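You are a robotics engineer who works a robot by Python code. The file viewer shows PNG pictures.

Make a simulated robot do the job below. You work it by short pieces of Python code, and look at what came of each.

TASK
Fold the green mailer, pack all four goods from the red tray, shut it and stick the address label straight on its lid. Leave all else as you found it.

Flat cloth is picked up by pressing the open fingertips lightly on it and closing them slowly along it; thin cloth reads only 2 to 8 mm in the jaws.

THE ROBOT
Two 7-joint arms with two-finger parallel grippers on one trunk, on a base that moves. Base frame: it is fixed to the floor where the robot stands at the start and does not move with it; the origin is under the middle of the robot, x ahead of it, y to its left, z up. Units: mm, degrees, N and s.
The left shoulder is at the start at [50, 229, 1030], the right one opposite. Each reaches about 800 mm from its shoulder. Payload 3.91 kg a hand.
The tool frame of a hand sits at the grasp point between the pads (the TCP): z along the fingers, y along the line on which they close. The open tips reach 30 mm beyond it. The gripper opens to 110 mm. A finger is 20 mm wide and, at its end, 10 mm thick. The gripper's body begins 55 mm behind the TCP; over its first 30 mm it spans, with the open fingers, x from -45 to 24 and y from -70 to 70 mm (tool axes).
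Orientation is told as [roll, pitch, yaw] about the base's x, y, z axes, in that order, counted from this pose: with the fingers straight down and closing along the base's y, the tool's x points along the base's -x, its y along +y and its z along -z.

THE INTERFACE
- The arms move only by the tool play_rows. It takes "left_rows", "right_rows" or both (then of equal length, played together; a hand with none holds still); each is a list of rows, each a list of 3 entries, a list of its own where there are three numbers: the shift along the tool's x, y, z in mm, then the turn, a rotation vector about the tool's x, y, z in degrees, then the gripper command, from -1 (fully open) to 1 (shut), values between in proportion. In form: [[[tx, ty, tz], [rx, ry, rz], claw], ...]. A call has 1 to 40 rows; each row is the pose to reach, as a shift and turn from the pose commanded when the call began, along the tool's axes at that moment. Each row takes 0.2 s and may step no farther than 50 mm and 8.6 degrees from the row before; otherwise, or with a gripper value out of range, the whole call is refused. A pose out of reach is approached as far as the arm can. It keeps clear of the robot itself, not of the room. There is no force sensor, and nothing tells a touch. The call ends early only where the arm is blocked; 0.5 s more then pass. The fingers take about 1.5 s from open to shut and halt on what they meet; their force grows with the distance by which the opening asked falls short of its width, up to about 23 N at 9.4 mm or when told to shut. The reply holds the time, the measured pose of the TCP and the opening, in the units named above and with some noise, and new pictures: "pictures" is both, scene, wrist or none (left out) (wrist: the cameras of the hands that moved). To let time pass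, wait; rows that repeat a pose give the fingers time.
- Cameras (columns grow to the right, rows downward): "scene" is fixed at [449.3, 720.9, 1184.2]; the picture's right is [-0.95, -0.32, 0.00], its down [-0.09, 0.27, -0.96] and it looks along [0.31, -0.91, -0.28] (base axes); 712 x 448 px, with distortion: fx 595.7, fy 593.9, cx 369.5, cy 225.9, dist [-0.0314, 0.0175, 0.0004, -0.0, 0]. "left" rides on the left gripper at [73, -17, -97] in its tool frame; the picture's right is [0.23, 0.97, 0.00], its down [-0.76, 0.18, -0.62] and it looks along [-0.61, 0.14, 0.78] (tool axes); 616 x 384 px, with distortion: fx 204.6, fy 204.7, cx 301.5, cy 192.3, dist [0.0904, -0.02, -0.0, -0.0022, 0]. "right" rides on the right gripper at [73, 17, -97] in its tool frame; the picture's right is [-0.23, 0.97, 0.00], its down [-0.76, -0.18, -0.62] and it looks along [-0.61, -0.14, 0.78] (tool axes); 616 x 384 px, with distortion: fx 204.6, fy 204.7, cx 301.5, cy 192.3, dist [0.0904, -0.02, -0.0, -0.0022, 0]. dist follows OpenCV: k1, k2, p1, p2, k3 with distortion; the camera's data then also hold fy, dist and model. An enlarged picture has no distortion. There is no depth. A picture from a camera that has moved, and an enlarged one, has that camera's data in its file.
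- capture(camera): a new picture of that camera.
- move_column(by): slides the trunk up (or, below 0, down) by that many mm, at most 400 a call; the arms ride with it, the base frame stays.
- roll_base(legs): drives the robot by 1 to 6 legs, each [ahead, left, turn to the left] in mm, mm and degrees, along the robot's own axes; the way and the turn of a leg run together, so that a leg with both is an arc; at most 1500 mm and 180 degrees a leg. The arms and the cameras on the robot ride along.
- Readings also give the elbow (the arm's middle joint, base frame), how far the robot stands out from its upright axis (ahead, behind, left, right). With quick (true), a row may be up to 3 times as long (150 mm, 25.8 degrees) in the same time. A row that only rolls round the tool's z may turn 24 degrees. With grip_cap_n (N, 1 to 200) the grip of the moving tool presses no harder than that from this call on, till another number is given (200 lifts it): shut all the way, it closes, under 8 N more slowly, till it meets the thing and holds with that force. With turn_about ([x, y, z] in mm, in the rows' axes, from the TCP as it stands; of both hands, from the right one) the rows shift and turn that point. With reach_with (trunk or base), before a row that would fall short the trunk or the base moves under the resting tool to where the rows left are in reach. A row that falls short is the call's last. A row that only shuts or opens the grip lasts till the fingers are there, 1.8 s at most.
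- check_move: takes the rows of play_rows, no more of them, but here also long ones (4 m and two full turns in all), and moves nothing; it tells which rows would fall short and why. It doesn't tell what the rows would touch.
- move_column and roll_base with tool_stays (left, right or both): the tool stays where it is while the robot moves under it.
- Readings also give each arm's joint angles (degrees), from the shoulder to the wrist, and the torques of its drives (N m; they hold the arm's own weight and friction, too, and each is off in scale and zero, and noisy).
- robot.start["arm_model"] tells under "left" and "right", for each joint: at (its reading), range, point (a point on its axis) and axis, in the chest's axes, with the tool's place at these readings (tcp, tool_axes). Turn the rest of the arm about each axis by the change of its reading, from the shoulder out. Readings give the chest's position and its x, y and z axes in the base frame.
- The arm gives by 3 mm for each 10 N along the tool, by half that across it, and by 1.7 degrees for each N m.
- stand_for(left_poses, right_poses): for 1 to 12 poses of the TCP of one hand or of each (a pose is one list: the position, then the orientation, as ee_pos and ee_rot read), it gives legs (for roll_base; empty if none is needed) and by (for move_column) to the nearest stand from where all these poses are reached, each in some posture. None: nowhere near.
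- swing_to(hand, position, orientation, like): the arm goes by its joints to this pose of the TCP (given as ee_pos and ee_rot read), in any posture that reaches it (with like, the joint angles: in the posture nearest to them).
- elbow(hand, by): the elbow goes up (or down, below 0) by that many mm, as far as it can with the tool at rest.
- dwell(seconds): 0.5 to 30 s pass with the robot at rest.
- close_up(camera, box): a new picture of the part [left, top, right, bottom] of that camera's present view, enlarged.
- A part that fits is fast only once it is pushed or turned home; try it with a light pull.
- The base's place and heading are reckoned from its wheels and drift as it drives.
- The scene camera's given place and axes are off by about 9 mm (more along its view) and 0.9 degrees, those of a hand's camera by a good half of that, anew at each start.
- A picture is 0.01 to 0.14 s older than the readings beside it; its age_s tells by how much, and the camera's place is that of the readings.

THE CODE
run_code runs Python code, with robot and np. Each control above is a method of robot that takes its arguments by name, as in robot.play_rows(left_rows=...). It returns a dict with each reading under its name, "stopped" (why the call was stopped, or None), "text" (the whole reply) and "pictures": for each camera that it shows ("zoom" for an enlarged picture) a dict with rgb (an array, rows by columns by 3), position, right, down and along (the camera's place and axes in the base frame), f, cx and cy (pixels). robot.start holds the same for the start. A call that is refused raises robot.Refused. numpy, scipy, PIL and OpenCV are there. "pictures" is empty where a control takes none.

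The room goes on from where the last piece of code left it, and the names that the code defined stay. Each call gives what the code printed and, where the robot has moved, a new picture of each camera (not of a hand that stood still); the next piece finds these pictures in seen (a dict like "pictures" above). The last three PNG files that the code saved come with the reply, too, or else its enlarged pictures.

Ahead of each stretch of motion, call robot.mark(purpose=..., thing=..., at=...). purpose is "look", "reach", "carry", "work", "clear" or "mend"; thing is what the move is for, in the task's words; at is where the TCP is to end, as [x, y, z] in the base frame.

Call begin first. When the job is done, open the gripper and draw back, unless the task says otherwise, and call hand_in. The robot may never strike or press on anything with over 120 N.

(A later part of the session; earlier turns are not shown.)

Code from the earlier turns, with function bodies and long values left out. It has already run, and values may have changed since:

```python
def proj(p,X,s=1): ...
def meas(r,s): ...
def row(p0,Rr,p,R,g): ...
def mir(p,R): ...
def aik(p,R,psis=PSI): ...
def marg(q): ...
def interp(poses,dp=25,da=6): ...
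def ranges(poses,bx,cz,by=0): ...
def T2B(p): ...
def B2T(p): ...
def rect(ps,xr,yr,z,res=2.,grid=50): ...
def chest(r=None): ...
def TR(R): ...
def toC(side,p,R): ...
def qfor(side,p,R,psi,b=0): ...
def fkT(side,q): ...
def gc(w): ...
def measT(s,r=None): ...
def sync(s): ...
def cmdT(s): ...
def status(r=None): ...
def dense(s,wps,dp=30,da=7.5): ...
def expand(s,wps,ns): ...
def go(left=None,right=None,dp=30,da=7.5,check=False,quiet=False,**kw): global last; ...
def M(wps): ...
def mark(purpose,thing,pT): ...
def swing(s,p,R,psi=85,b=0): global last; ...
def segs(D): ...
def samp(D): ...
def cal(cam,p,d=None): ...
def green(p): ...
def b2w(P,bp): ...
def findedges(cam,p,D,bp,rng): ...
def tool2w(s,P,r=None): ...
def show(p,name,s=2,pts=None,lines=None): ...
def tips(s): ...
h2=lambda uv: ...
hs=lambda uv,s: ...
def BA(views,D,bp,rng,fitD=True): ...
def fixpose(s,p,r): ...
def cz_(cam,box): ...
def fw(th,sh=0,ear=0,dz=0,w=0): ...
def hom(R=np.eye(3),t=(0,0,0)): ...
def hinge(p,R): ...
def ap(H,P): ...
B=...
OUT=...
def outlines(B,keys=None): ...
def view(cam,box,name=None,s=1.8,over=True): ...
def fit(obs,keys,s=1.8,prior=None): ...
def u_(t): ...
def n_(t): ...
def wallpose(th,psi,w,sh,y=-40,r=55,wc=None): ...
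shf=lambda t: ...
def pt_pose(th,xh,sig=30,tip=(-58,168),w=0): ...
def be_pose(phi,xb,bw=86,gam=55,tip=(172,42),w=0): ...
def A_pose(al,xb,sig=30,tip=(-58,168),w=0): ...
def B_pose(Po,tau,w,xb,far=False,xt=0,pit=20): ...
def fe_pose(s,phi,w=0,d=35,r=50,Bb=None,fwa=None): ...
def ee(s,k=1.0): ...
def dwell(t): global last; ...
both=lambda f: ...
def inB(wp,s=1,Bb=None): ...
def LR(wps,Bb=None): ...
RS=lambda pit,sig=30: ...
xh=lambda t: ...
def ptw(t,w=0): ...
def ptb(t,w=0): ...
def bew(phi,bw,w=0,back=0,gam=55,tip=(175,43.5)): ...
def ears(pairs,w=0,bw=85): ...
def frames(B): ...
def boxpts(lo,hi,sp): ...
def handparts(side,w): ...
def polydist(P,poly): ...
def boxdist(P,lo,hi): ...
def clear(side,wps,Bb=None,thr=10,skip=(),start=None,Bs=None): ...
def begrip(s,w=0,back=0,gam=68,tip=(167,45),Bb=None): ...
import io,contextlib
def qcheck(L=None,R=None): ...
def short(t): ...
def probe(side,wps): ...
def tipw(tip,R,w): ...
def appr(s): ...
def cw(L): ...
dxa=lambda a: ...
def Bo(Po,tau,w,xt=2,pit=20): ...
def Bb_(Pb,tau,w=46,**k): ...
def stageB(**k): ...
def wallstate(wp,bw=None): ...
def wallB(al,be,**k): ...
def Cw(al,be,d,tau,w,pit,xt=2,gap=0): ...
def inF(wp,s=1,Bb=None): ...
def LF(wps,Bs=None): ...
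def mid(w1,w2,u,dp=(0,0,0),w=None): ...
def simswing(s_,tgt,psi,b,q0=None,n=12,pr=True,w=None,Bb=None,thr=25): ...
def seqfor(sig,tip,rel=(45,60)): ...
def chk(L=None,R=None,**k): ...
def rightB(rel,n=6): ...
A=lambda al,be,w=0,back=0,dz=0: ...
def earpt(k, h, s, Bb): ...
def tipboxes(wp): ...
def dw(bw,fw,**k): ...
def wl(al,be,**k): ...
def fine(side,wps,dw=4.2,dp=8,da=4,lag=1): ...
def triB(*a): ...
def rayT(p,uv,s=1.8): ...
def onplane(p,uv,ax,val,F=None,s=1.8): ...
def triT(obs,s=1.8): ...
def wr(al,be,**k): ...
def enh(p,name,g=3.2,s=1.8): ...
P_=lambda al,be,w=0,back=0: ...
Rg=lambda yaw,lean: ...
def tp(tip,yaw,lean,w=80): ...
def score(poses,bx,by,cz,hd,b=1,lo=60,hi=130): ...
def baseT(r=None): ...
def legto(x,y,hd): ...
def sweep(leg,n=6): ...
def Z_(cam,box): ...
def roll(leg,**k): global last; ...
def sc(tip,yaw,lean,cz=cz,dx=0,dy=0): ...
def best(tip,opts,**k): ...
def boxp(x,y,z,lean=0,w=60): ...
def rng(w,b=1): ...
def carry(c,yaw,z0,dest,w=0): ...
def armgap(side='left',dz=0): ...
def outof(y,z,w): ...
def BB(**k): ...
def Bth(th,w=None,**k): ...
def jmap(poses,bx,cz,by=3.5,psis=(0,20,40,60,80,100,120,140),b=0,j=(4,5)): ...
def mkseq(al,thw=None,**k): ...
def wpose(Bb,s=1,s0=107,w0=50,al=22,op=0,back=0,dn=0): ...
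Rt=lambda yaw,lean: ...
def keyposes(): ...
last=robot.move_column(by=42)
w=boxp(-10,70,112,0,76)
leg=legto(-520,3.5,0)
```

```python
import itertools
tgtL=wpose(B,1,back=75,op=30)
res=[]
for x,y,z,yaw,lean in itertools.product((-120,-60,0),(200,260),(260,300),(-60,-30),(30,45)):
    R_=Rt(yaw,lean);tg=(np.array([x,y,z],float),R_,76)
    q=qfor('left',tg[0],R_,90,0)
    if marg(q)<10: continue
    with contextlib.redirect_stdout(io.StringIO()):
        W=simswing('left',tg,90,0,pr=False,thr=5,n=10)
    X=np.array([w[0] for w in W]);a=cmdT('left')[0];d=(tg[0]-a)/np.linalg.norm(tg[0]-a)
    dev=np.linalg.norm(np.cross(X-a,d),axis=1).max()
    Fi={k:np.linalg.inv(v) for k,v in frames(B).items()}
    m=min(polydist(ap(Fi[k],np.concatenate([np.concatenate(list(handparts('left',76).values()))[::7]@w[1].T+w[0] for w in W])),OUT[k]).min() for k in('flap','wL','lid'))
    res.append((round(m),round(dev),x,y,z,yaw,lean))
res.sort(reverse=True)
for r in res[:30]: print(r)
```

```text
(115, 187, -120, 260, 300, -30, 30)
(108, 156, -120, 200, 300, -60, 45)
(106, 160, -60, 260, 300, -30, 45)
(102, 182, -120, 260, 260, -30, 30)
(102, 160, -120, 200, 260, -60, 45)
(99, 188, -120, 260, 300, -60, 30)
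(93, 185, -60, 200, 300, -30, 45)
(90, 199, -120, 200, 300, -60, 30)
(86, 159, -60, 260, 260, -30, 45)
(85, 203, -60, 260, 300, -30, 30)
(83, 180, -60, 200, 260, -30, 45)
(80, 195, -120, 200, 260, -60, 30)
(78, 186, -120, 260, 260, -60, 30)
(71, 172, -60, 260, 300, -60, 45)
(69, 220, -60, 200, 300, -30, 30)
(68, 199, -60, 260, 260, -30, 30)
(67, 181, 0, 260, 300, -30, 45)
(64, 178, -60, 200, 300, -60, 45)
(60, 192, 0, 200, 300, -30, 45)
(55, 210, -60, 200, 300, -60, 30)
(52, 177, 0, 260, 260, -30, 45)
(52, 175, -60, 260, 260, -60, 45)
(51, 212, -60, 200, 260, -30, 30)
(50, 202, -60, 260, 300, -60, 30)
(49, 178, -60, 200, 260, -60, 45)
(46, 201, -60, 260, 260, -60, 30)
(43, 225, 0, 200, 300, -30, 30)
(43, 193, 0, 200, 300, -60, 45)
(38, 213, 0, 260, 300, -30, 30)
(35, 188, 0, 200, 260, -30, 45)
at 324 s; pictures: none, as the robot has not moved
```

```python
pre=(np.array([-50,256,290.]),Rt(-33,44),30)
preL=inB(pre,1);preR=inB(pre,-1)
simswing('left',preL,90,0,pr=False,thr=90);W=simswing('right',preR,90,0,thr=90)
mark('reach','left wing of the lid',wpose(B,1)[0])
swing('left',preL[0],preL[1],90,0)
mark('reach','right wing of the lid',wpose(B,-1)[0])
swing('right',preR[0],preR[1],90,0)
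pR,_=view('right',[0,0,616,384],'r.png')
pL,_=view('left',[0,0,616,384],'l.png')
```

```text
left clear: {('f-', 'fw'): (68.1, 0.08)}
0.08 [-134. -346.  242.] [ 0.5  0.3 -0.8]
0.17 [-129. -295.  265.] [ 0.4  0.5 -0.7]
0.25 [-121. -256.  297.] [ 0.5  0.7 -0.6]
0.33 [-108. -232.  332.] [ 0.5  0.8 -0.4]
0.42 [ -91. -221.  364.] [ 0.6  0.8 -0.2]
0.50 [ -70. -222.  386.] [ 0.7  0.8 -0.1]
0.58 [ -49. -230.  396.] [ 0.7  0.7 -0.1]
0.67 [ -31. -241.  391.] [ 0.8  0.6 -0.1]
0.75 [ -20. -252.  374.] [ 0.8  0.5 -0.2]
0.83 [ -20. -258.  347.] [ 0.8  0.4 -0.4]
0.92 [ -33. -259.  317.] [ 0.7  0.4 -0.6]
1.00 [ -59. -253.  290.] [ 0.6  0.4 -0.7]
right clear: {}
left T [-58.3 258.9 290.1] err [ 0.5 -0.6  0.1] rot [-0.1  0.  -0.1] gap 76.1 q [ 113.   77. -118.  124.   77.  -40.   20.]
right T [-138.2 -406.2  234.7] err [-0.4 -0.1  0.1] rot [0. 0. 0.] gap 30.2 q [ 104.   98. -110.  126. -110.   62.   32.]
t 329.0 chest [-526.3    5.6  438.9] stopped None
left T [-58.1 258.9 290.1] err [ 0.8 -0.7  0.1] rot [-0.  -0.  -0.1] gap 76.1 q [ 113.   77. -118.  124.   78.  -41.   20.]
right T [ -58.7 -252.4  288.8] err [ 0.4  0.1 -1.2] rot [ 0.1 -0.1 -0.1] gap 30.2 q [ 116.   77. -120.  124.   79.  -40.   19.]
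t 333.6 chest [-526.     6.1  435. ] stopped None
at 334 s; pictures: scene, right, left, r.png, l.png
```

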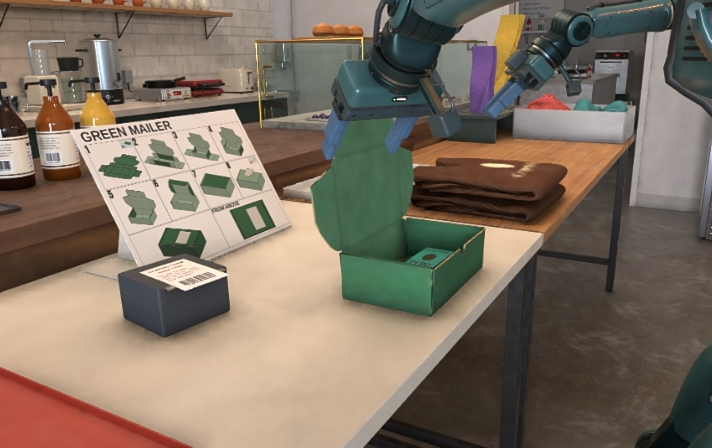

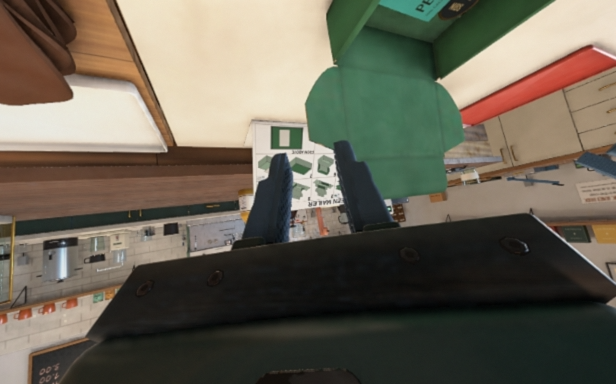

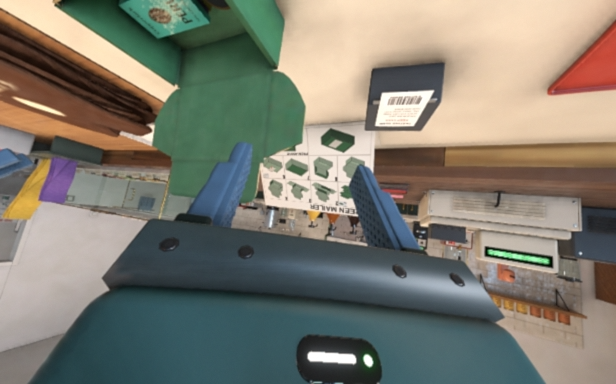

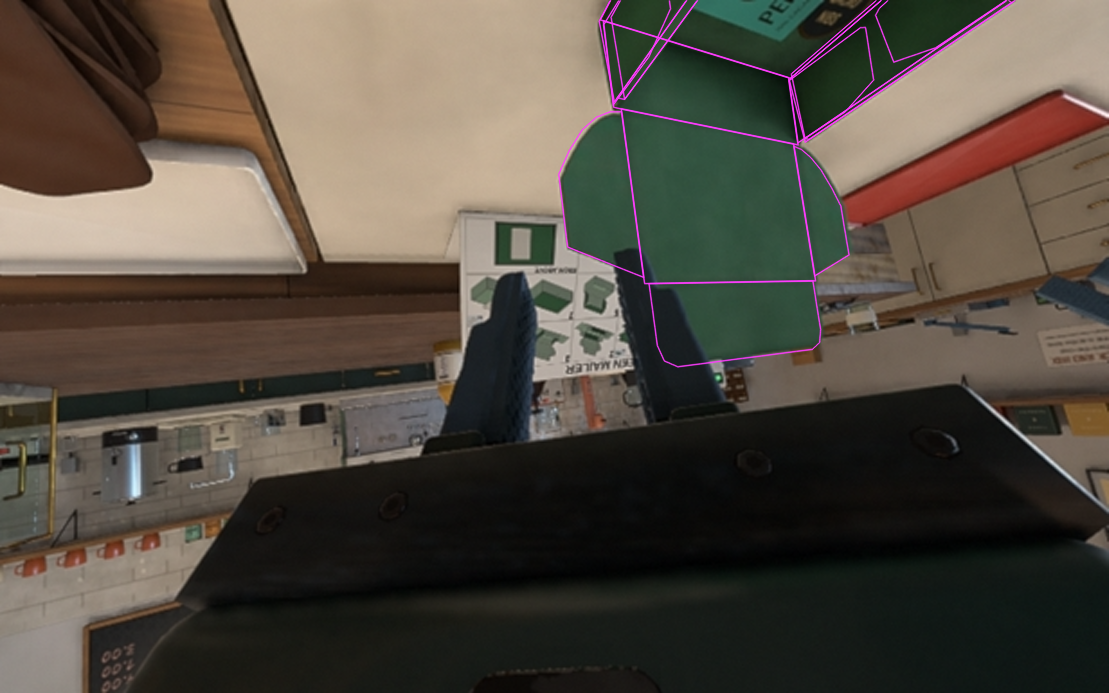

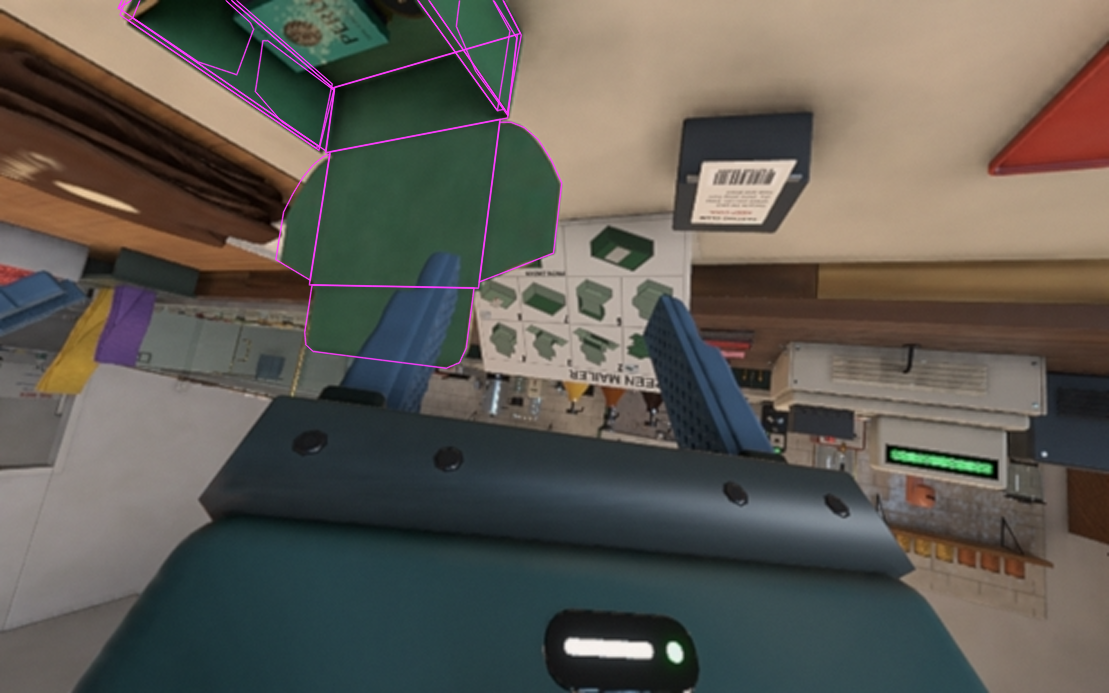

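```python
pR,_=view('right',[230,5,550,205],'r.png',over=False)
pL,_=view('left',[70,10,390,210],'l.png',over=False)
pD,_=view('left',[350,55,478,135],'d.png',over=False)
F=frames(B)
pts=[('wL',(271.3,175.5,1.5)),('wR',(271.3,-175.5,1.5)),('wL',(215,175.5,1.5)),('wR',(215,-175.5,1.5)),('lid',(300,109.5,1.5)),('lid',(300,-109.5,1.5)),('wL',(154,109.5,1.5)),('wR',(154,-109.5,1.5))]
for k,P in pts: print(k,P,proj(pR,T2B(ap(F[k],P)),1.8)[0].round(),proj(pL,T2B(ap(F[k],P)),1.8)[0].round())
```

```text
wL (271.3, 175.5, 1.5) [827. 469.] [786. 448.]
wR (271.3, -175.5, 1.5) [286. 454.] [253. 461.]
wL (215, 175.5, 1.5) [811. 375.] [801. 314.]
wR (215, -175.5, 1.5) [269. 314.] [268. 369.]
lid (300, 109.5, 1.5) [762. 519.] [642. 515.]
lid (300, -109.5, 1.5) [434. 524.] [318. 509.]
wL (154, 109.5, 1.5) [721. 260.] [683. 197.]
wR (154, -109.5, 1.5) [390. 194.] [357. 258.]
at 334 s; pictures: r.png, l.png, d.png
```

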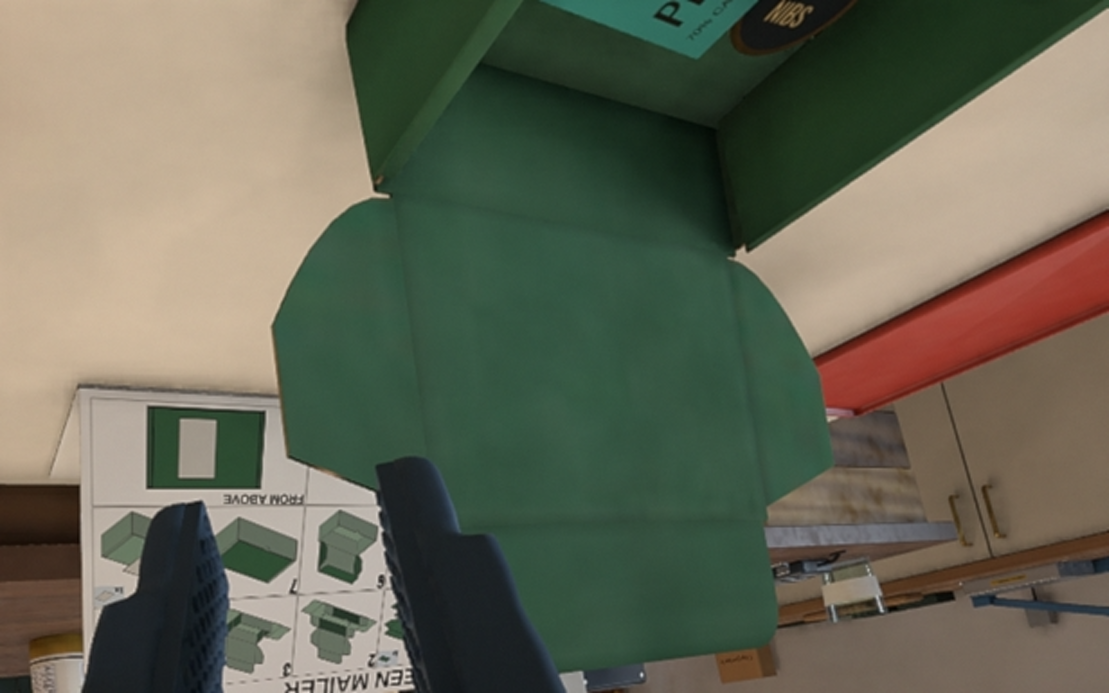

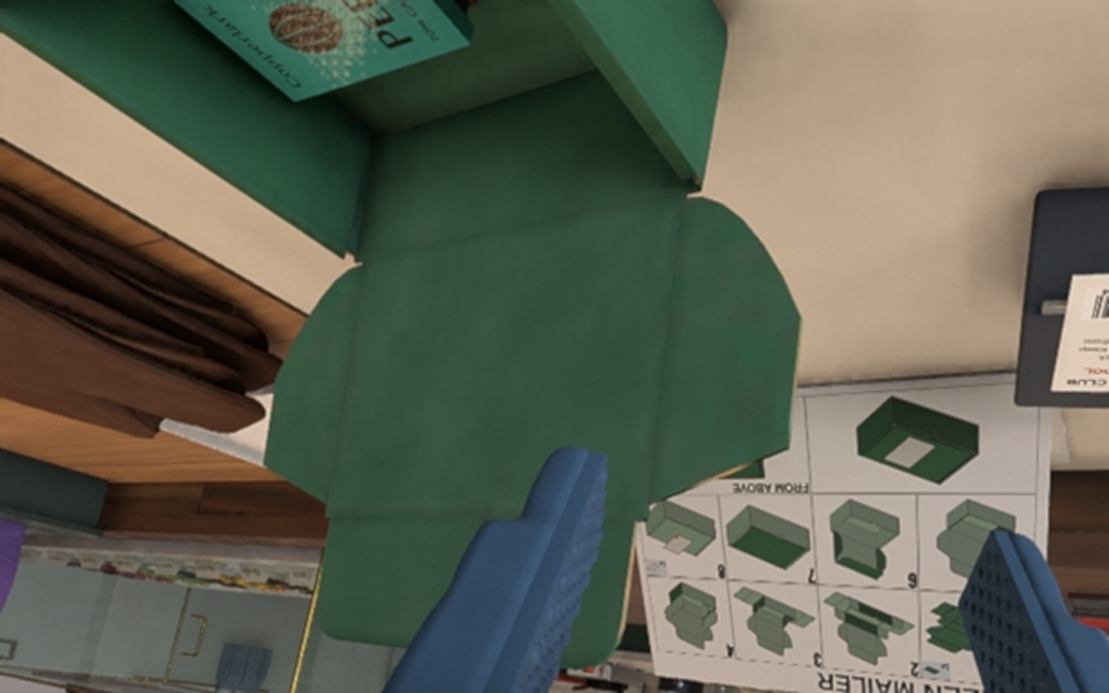

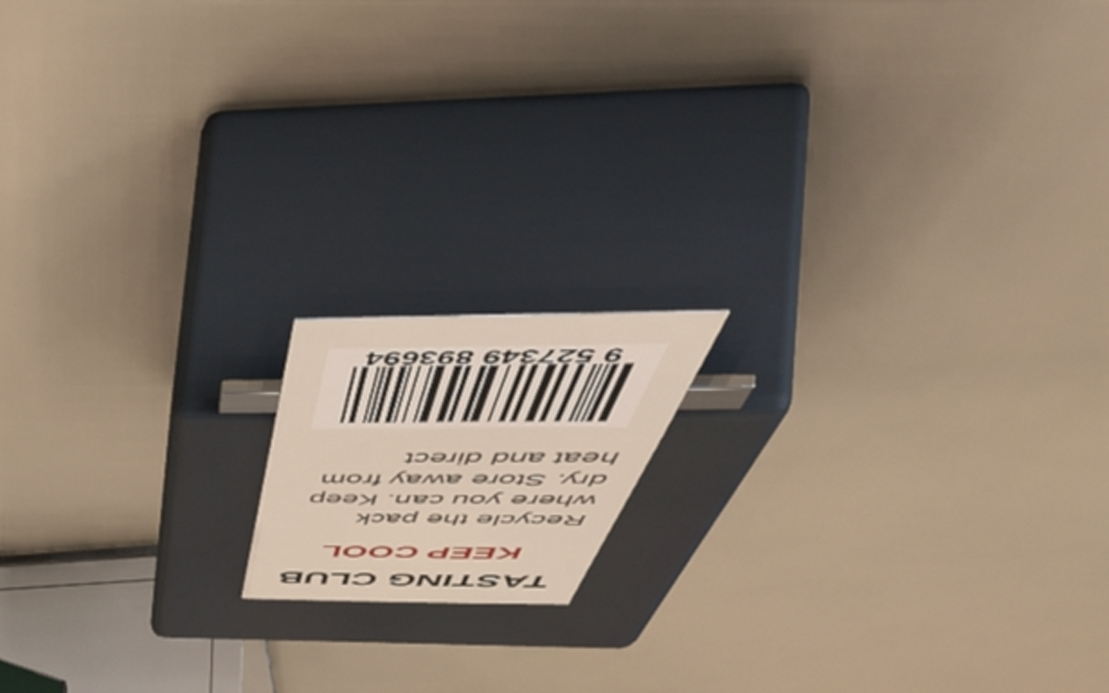

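```python
obs=[('wL',(271.3,175.5,2.5),(831,466),(789,449)),('wR',(271.3,-175.5,2.5),(287,456),(264,464)),('wL',(215,175.5,2.5),(819,372),(801,318)),('wR',(215,-175.5,2.5),(272,326),(273,391)),('wL',(154,109.5,2.5),(729,259),(688,197)),('wR',(154,-109.5,2.5),(390,198),(362,263)),('wL',(294.8,109.5,2.5),(767,507),(649,503))]
for k,P,a,b in obs:
    X,r=triT([(pR,a),(pL,b)]);print(k,P,X,r,'model',ap(F[k],P),'diff',X-ap(F[k],P))
print('floor corners',onplane(pR,(347,32),2,0),onplane(pL,(727,28),2,0))
print('inner back corners',onplane(pR,(717,128),2,3),onplane(pL,(372,132),2,3))
print('label',[onplane(pD,u,2,74.7) for u in [(729,310),(294,319),(242,598),(571,605)]])
```

```text
wL (271.3, 175.5, 2.5) [ 83.  180.9 195.4] [1.0, 1.0] model [ 83.2 179.  195.7] diff [-0.2  2.  -0.3]
wR (271.3, -175.5, 2.5) [  88.4 -169.3  195.3] [0.7, 0.7] model [  83.  -172.   195.7] diff [ 5.4  2.7 -0.4]
wL (215, 175.5, 2.5) [ 76.9 180.1 141.1] [1.7, 1.7] model [ 78.8 179.  139.5] diff [-1.9  1.1  1.6]
wR (215, -175.5, 2.5) [  82.3 -171.1  147.6] [4.0, 4.0] model [  78.6 -172.   139.5] diff [3.7 1.  8.1]
wL (154, 109.5, 2.5) [ 73.3 116.8  79.6] [0.7, 0.7] model [ 73.9 113.   78.7] diff [-0.6  3.8  0.8]
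wR (154, -109.5, 2.5) [  77.  -104.7   79.5] [0.6, 0.6] model [  73.8 -106.    78.7] diff [3.2 1.3 0.8]
wL (294.8, 109.5, 2.5) [ 84.9 116.7 218.6] [0.5, 0.5] model [ 85.  113.  219.1] diff [-0.   3.7 -0.5]
floor corners [  74.9 -112.6    0. ] [ 69.7 124.6   0. ]
inner back corners [ 65.3 122.4   3. ] [  68.  -108.7    3. ]
label [array([181.8, 348.5,  74.7]), array([170.1, 273.4,  74.7]), array([285.2, 255.3,  74.7]), array([297.5, 331.4,  74.7])]
at 334 s; pictures: none, as the robot has not moved
```

```python
O=[]
for i,(k,P,a,b) in enumerate(obs):
    if i==3: O.append((pR,k,P,a));continue
    O+=[(pR,k,P,a),(pL,k,P,b)]
O+=[(pR,'floor',(77.7,-121.2,0),(347,32)),(pL,'floor',(77.7,121.2,0),(727,28))]
fit(O,['x','y','yaw','lid','bw'])
th0=180-B['bw']-B['lid'];print(th0)
def both(f): return [f(1),f(-1)]
ap_=lambda s:[mid((*cmdT('left' if s>0 else 'right'),30),wpose(B,s,back=50,op=30),0.6,(8,s*8,14),30),wpose(B,s,back=50,op=30)]
L,R=both(ap_)
print(qcheck(L,R));clear('left',L+[wpose(B,1,op=30)],thr=25);clear('right',R+[wpose(B,-1,op=30)],thr=25)
Bs=[Bth(th0,f) for f in (15,30,45,60,75,95)]+[Bth(t,95) for t in (85,75,65,55,48,42)]
fl=lambda s:[wpose(b,s) for b in Bs]
print(qcheck(L+[wpose(B,1,op=30)]+fl(1),R+[wpose(B,-1,op=30)]+fl(-1)))
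clear('left',[(a,b,2.5) for a,b,c in fl(1)],thr=20,Bs=Bs,start=wpose(B,1,op=2.5),skip=('wL',))
```

```text
{'x': -5.7, 'y': 4.4, 'yaw': 1.1, 'lid': -0.9, 'bw': 85.9} res mm [ 1.7  1.4  0.2 -1.1 -0.1  1.3  0.1 -0.1 -0.6  1.   1.6 -3.4 -0.7 -2.1 -1.7 -0.  -1.5 -1.5  0.7  0.7  1.2 -1.4 -1.2  1.4 -0.7  0.2 -2.6 -1.7  2.7 -0.8]
94.9346011114389
every row is in reach
left clear: {('f+', 'wL'): (13.5, 3.0), ('f-', 'wL'): (13.5, 3.0)}
right clear: {('f+', 'wR'): (13.5, 3.0), ('f-', 'wR'): (13.5, 3.0)}
every row is in reach
left clear: {}
at 334 s; pictures: scene
```

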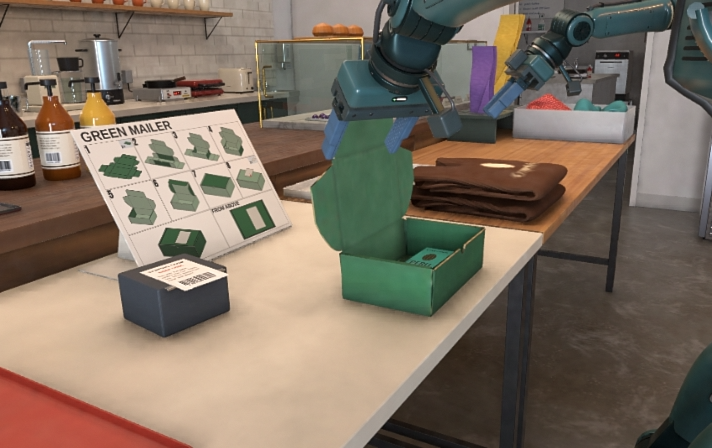

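```python
mark('reach','both wings of the lid',wpose(B,1)[0])
go(L,R,dp=24,da=7)
pR2,_=view('right',[130,10,490,235],'r.png')
pL2,_=view('left',[120,10,480,235],'l.png')
pS,_=view('scene',[250,60,530,300],'s.png')
```

```text
NOTE ["left joints allow a turn about the tool's z of: [100.0, -250.0]", "right joints allow a turn about the tool's z of: [250.0, -100.0]"]
left T [ 87.1 196.3 256.8] err [-1.   0.6 -0. ] rot [-0.1  0.1 -0.4] gap 30.0 q [  95.   25. -105.   46.  125.  -82.  -72.]
right T [  94.1 -182.1  255.6] err [-1.2  1.1 -1.2] rot [-0.1 -0.1  0.2] gap 30.2 q [  94.   22. -105.   40.  125.  -84.  -76.]
t 336.6 chest [-523.9    8.2  435.7] stopped None
at 337 s; pictures: scene, right, left, r.png, l.png, s.png
```

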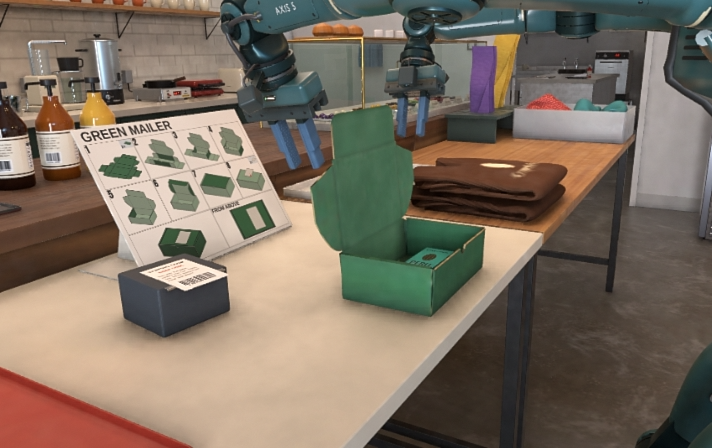

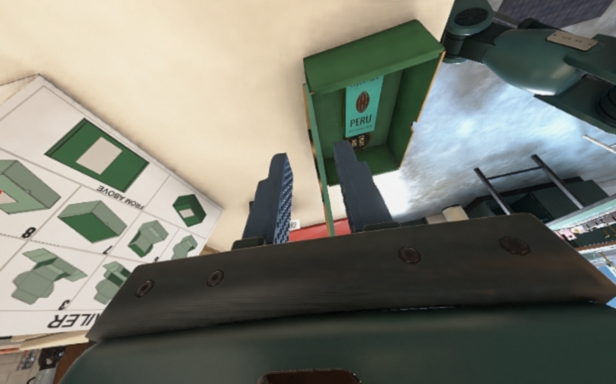

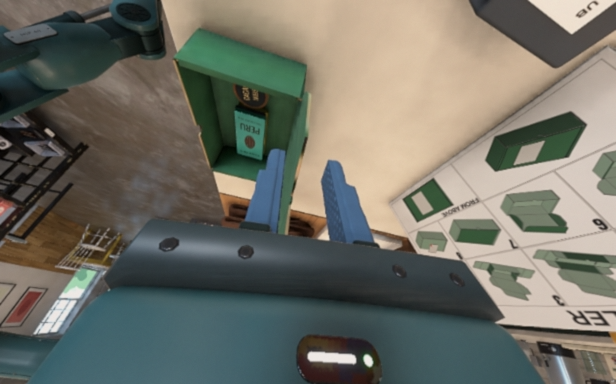

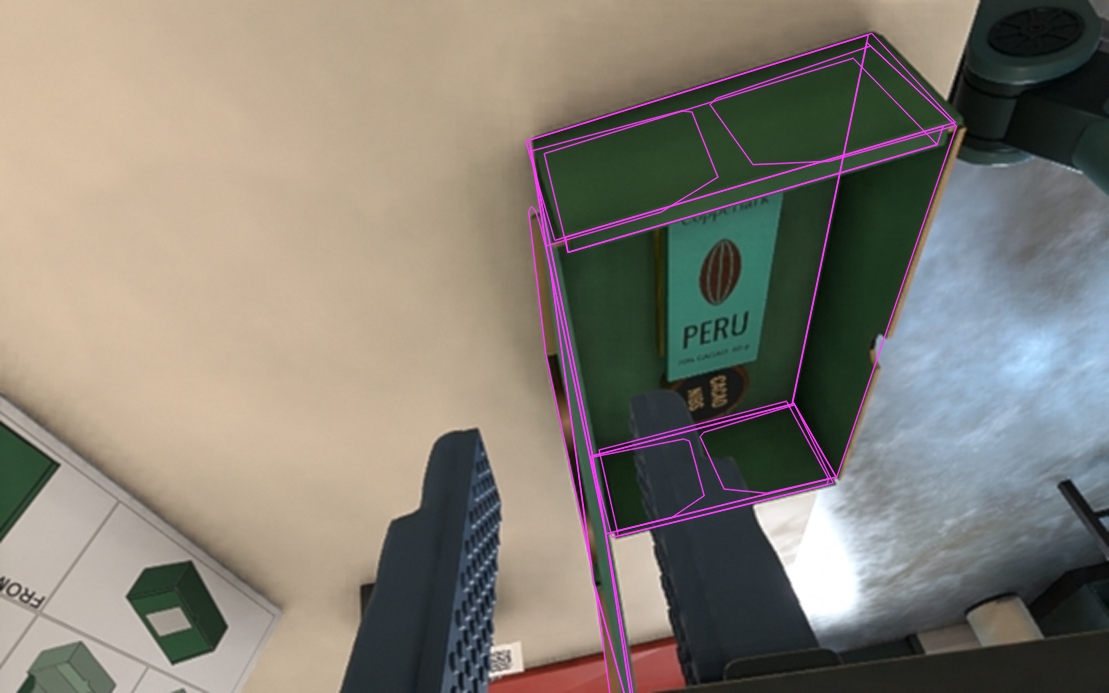

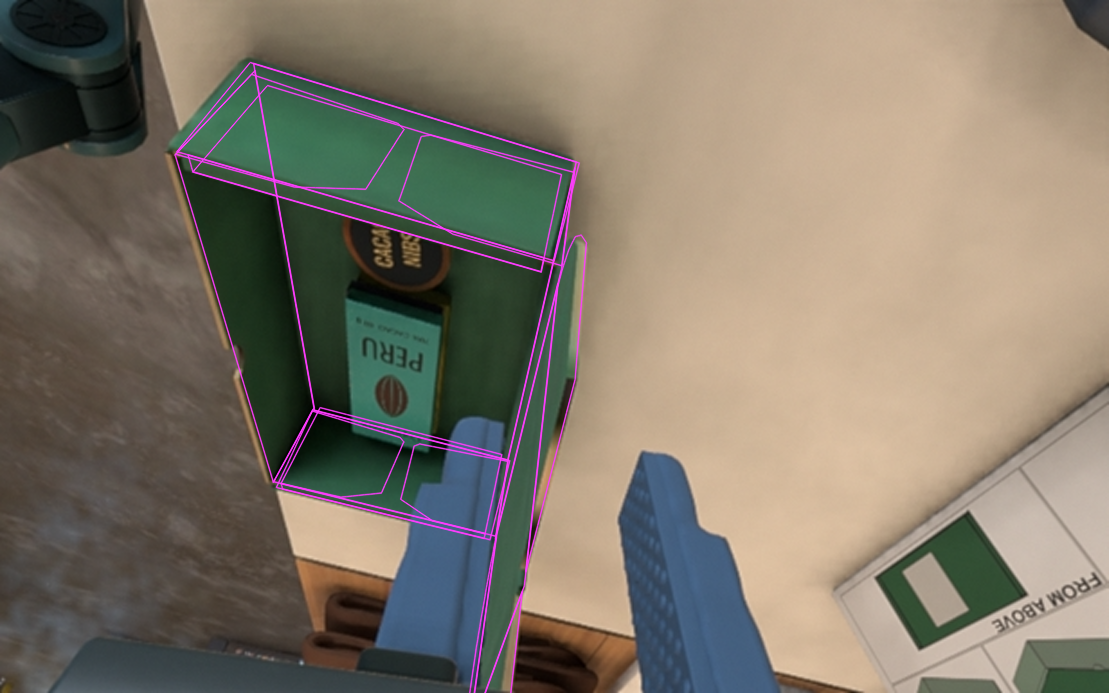

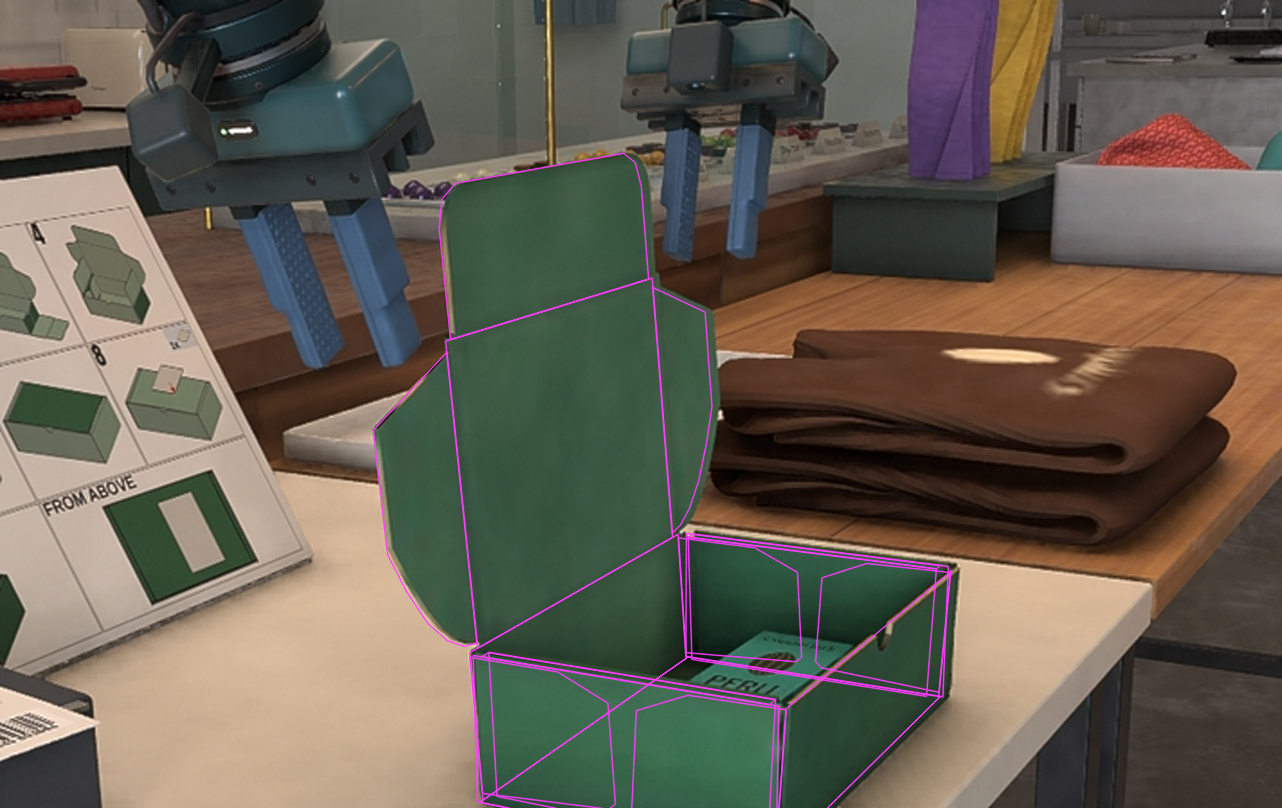

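```python
B['x']-=0.7;B['fw']=86
go([wpose(B,1,back=20,op=24),wpose(B,1,op=16)],[wpose(B,-1,back=20,op=24),wpose(B,-1,op=16)],dp=12)
go([wpose(B,1,op=0)],[wpose(B,-1,op=0)],grip_cap_n=14)
pR2,_=view('right',[130,10,490,235],'r.png')
pL2,_=view('left',[120,10,480,235],'l.png')
pS,_=view('scene',[250,60,530,330],'s.png')
```

```text
NOTE ["left joints allow a turn about the tool's z of: [100.0, -250.0]", "right joints allow a turn about the tool's z of: [250.0, -100.0]"]
left T [ 82.7 178.  211.2] err [-1.   1.1  0.6] rot [0.  0.1 0.1] gap 15.9 q [  91.   24. -106.   47.  125.  -76.  -71.]
right T [  90.  -163.3  210.2] err [-0.2  1.2 -0.4] rot [-0.1 -0.1  0.2] gap 16.0 q [  90.   21. -106.   41.  125.  -78.  -75.]
t 338.1 chest [-523.8    8.2  436.1] stopped None
NOTE ["left joints allow a turn about the tool's z of: [100.0, -250.0]", "right joints allow a turn about the tool's z of: [250.0, -100.0]"]
left T [ 82.8 178.  211.3] err [-0.9  1.1  0.7] rot [ 0. -0.  0.] gap 2.4 q [  91.   24. -106.   47.  125.  -76.  -71.]
right T [  89.8 -163.2  210.1] err [-0.4  1.3 -0.5] rot [-0.1  0.1  0.2] gap 2.1 q [  90.   20. -106.   41.  125.  -78.  -75.]
t 339.5 chest [-523.8    8.2  436.1] stopped None
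at 340 s; pictures: scene, right, left, r.png, l.png, s.png
```

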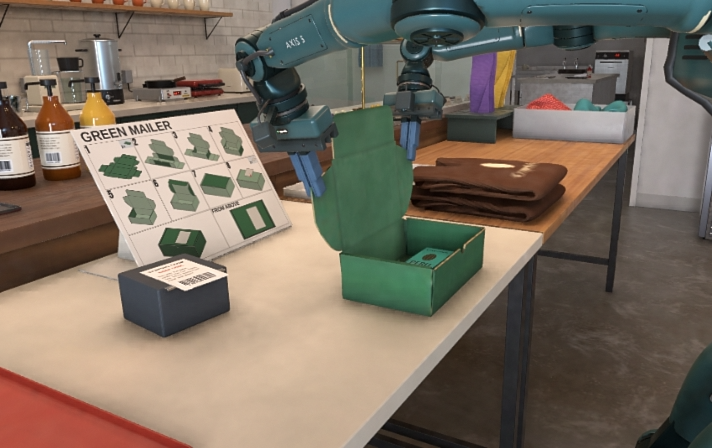

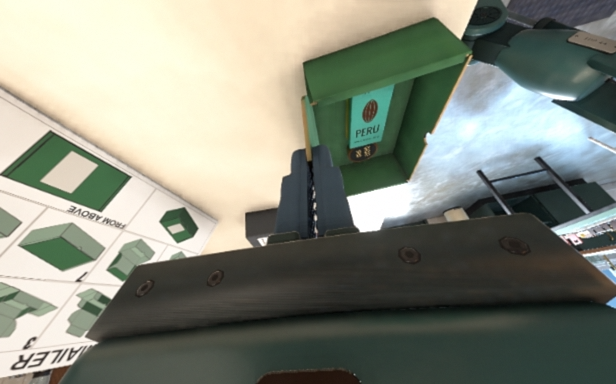

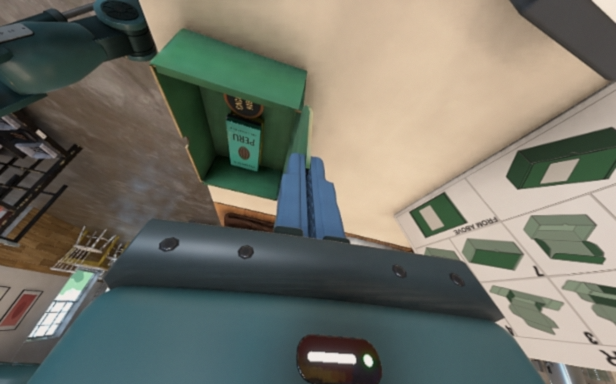

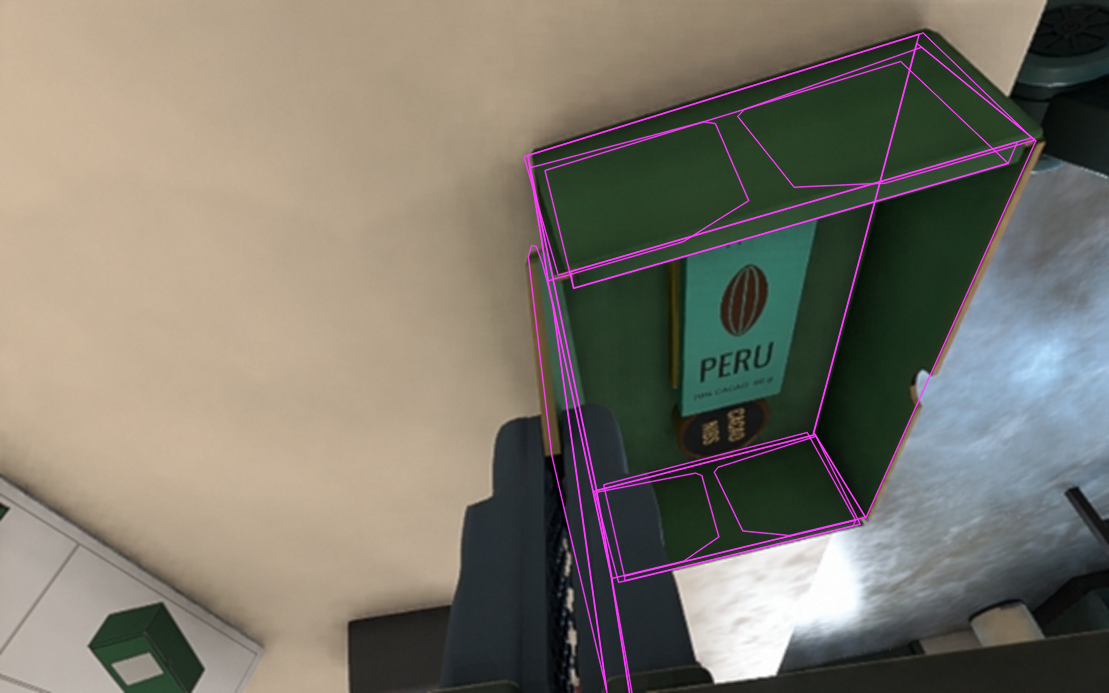

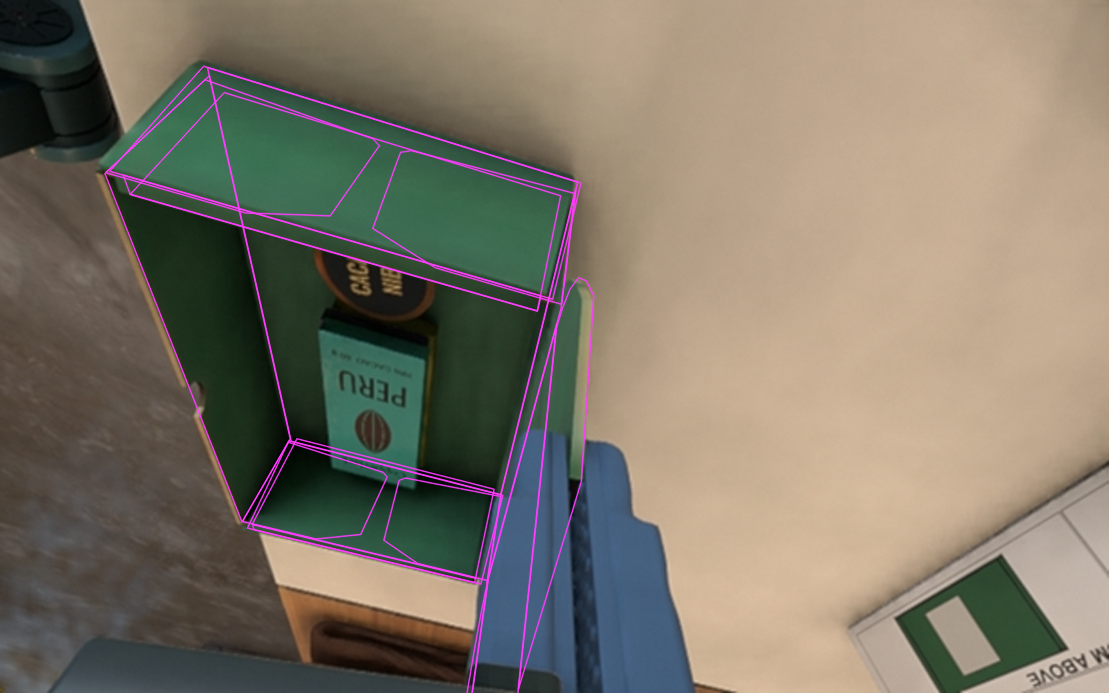

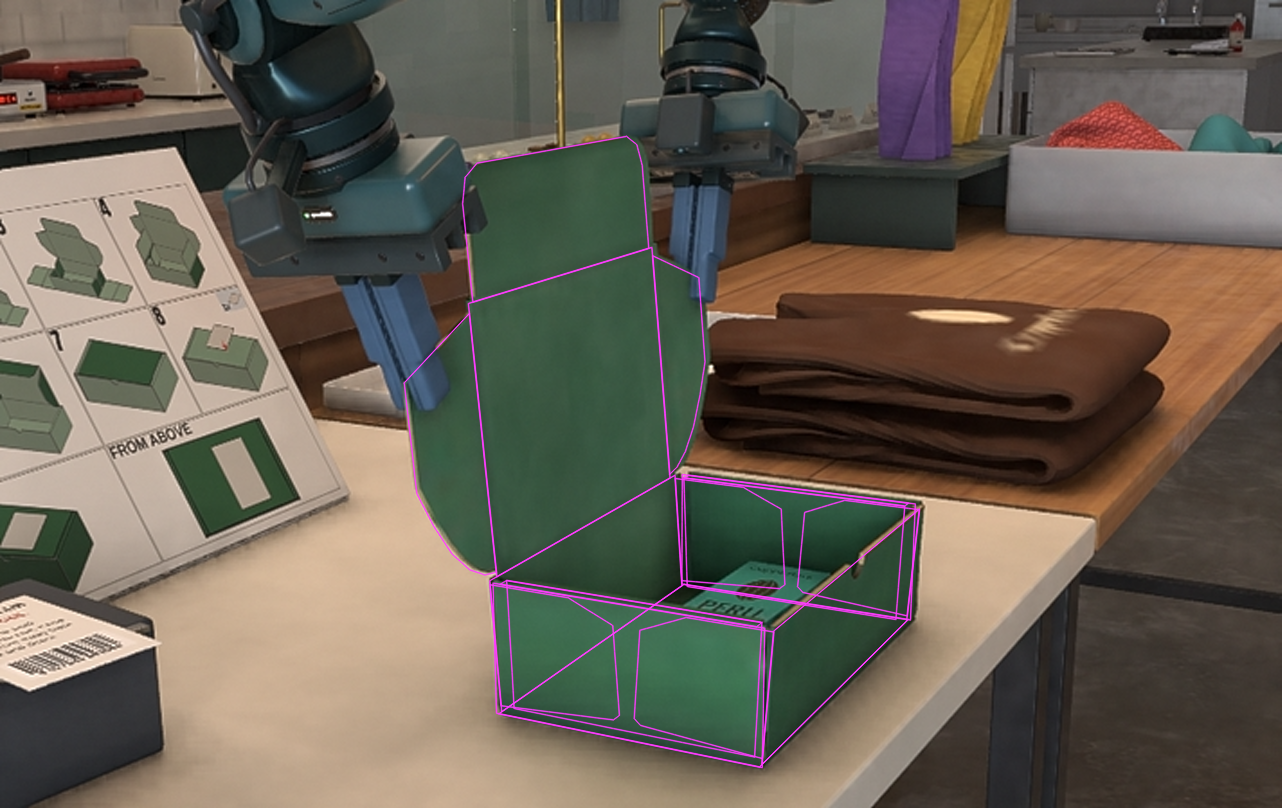

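```python
Bs=[Bth(th0,f) for f in np.linspace(0,96,17)[1:]]
mark('work','both wings of the lid, folded in',wpose(Bs[-1],1)[0])
go([wpose(b,1) for b in Bs],[wpose(b,-1) for b in Bs],dp=30,da=7.5)
B.update(Bs[-1])
pR2,_=view('right',[130,0,490,225],'r.png')
pL2,_=view('left',[120,0,480,225],'l.png')
pS,_=view('scene',[250,60,530,330],'s.png')
```

```text
NOTE ["left joints allow a turn about the tool's z of: [240.0, -100.0]", "right joints allow a turn about the tool's z of: [100.0, -240.0]"]
left T [ 24.9 109.  216.2] err [0.5 0.9 0.3] rot [ 0.2 -0.2  0.4] gap 2.4 q [ 109.   19. -125.   88.   92.  -58.   75.]
right T [ 28.7 -97.7 216.3] err [0.4 0.3 0.4] rot [-0.2 -0.2 -0.1] gap 2.1 q [ 108.   20. -124.   87.   92.  -58.   71.]
t 343.1 chest [-525.9    6.1  437.4] stopped None
at 343 s; pictures: scene, right, left, r.png, l.png, s.png
```

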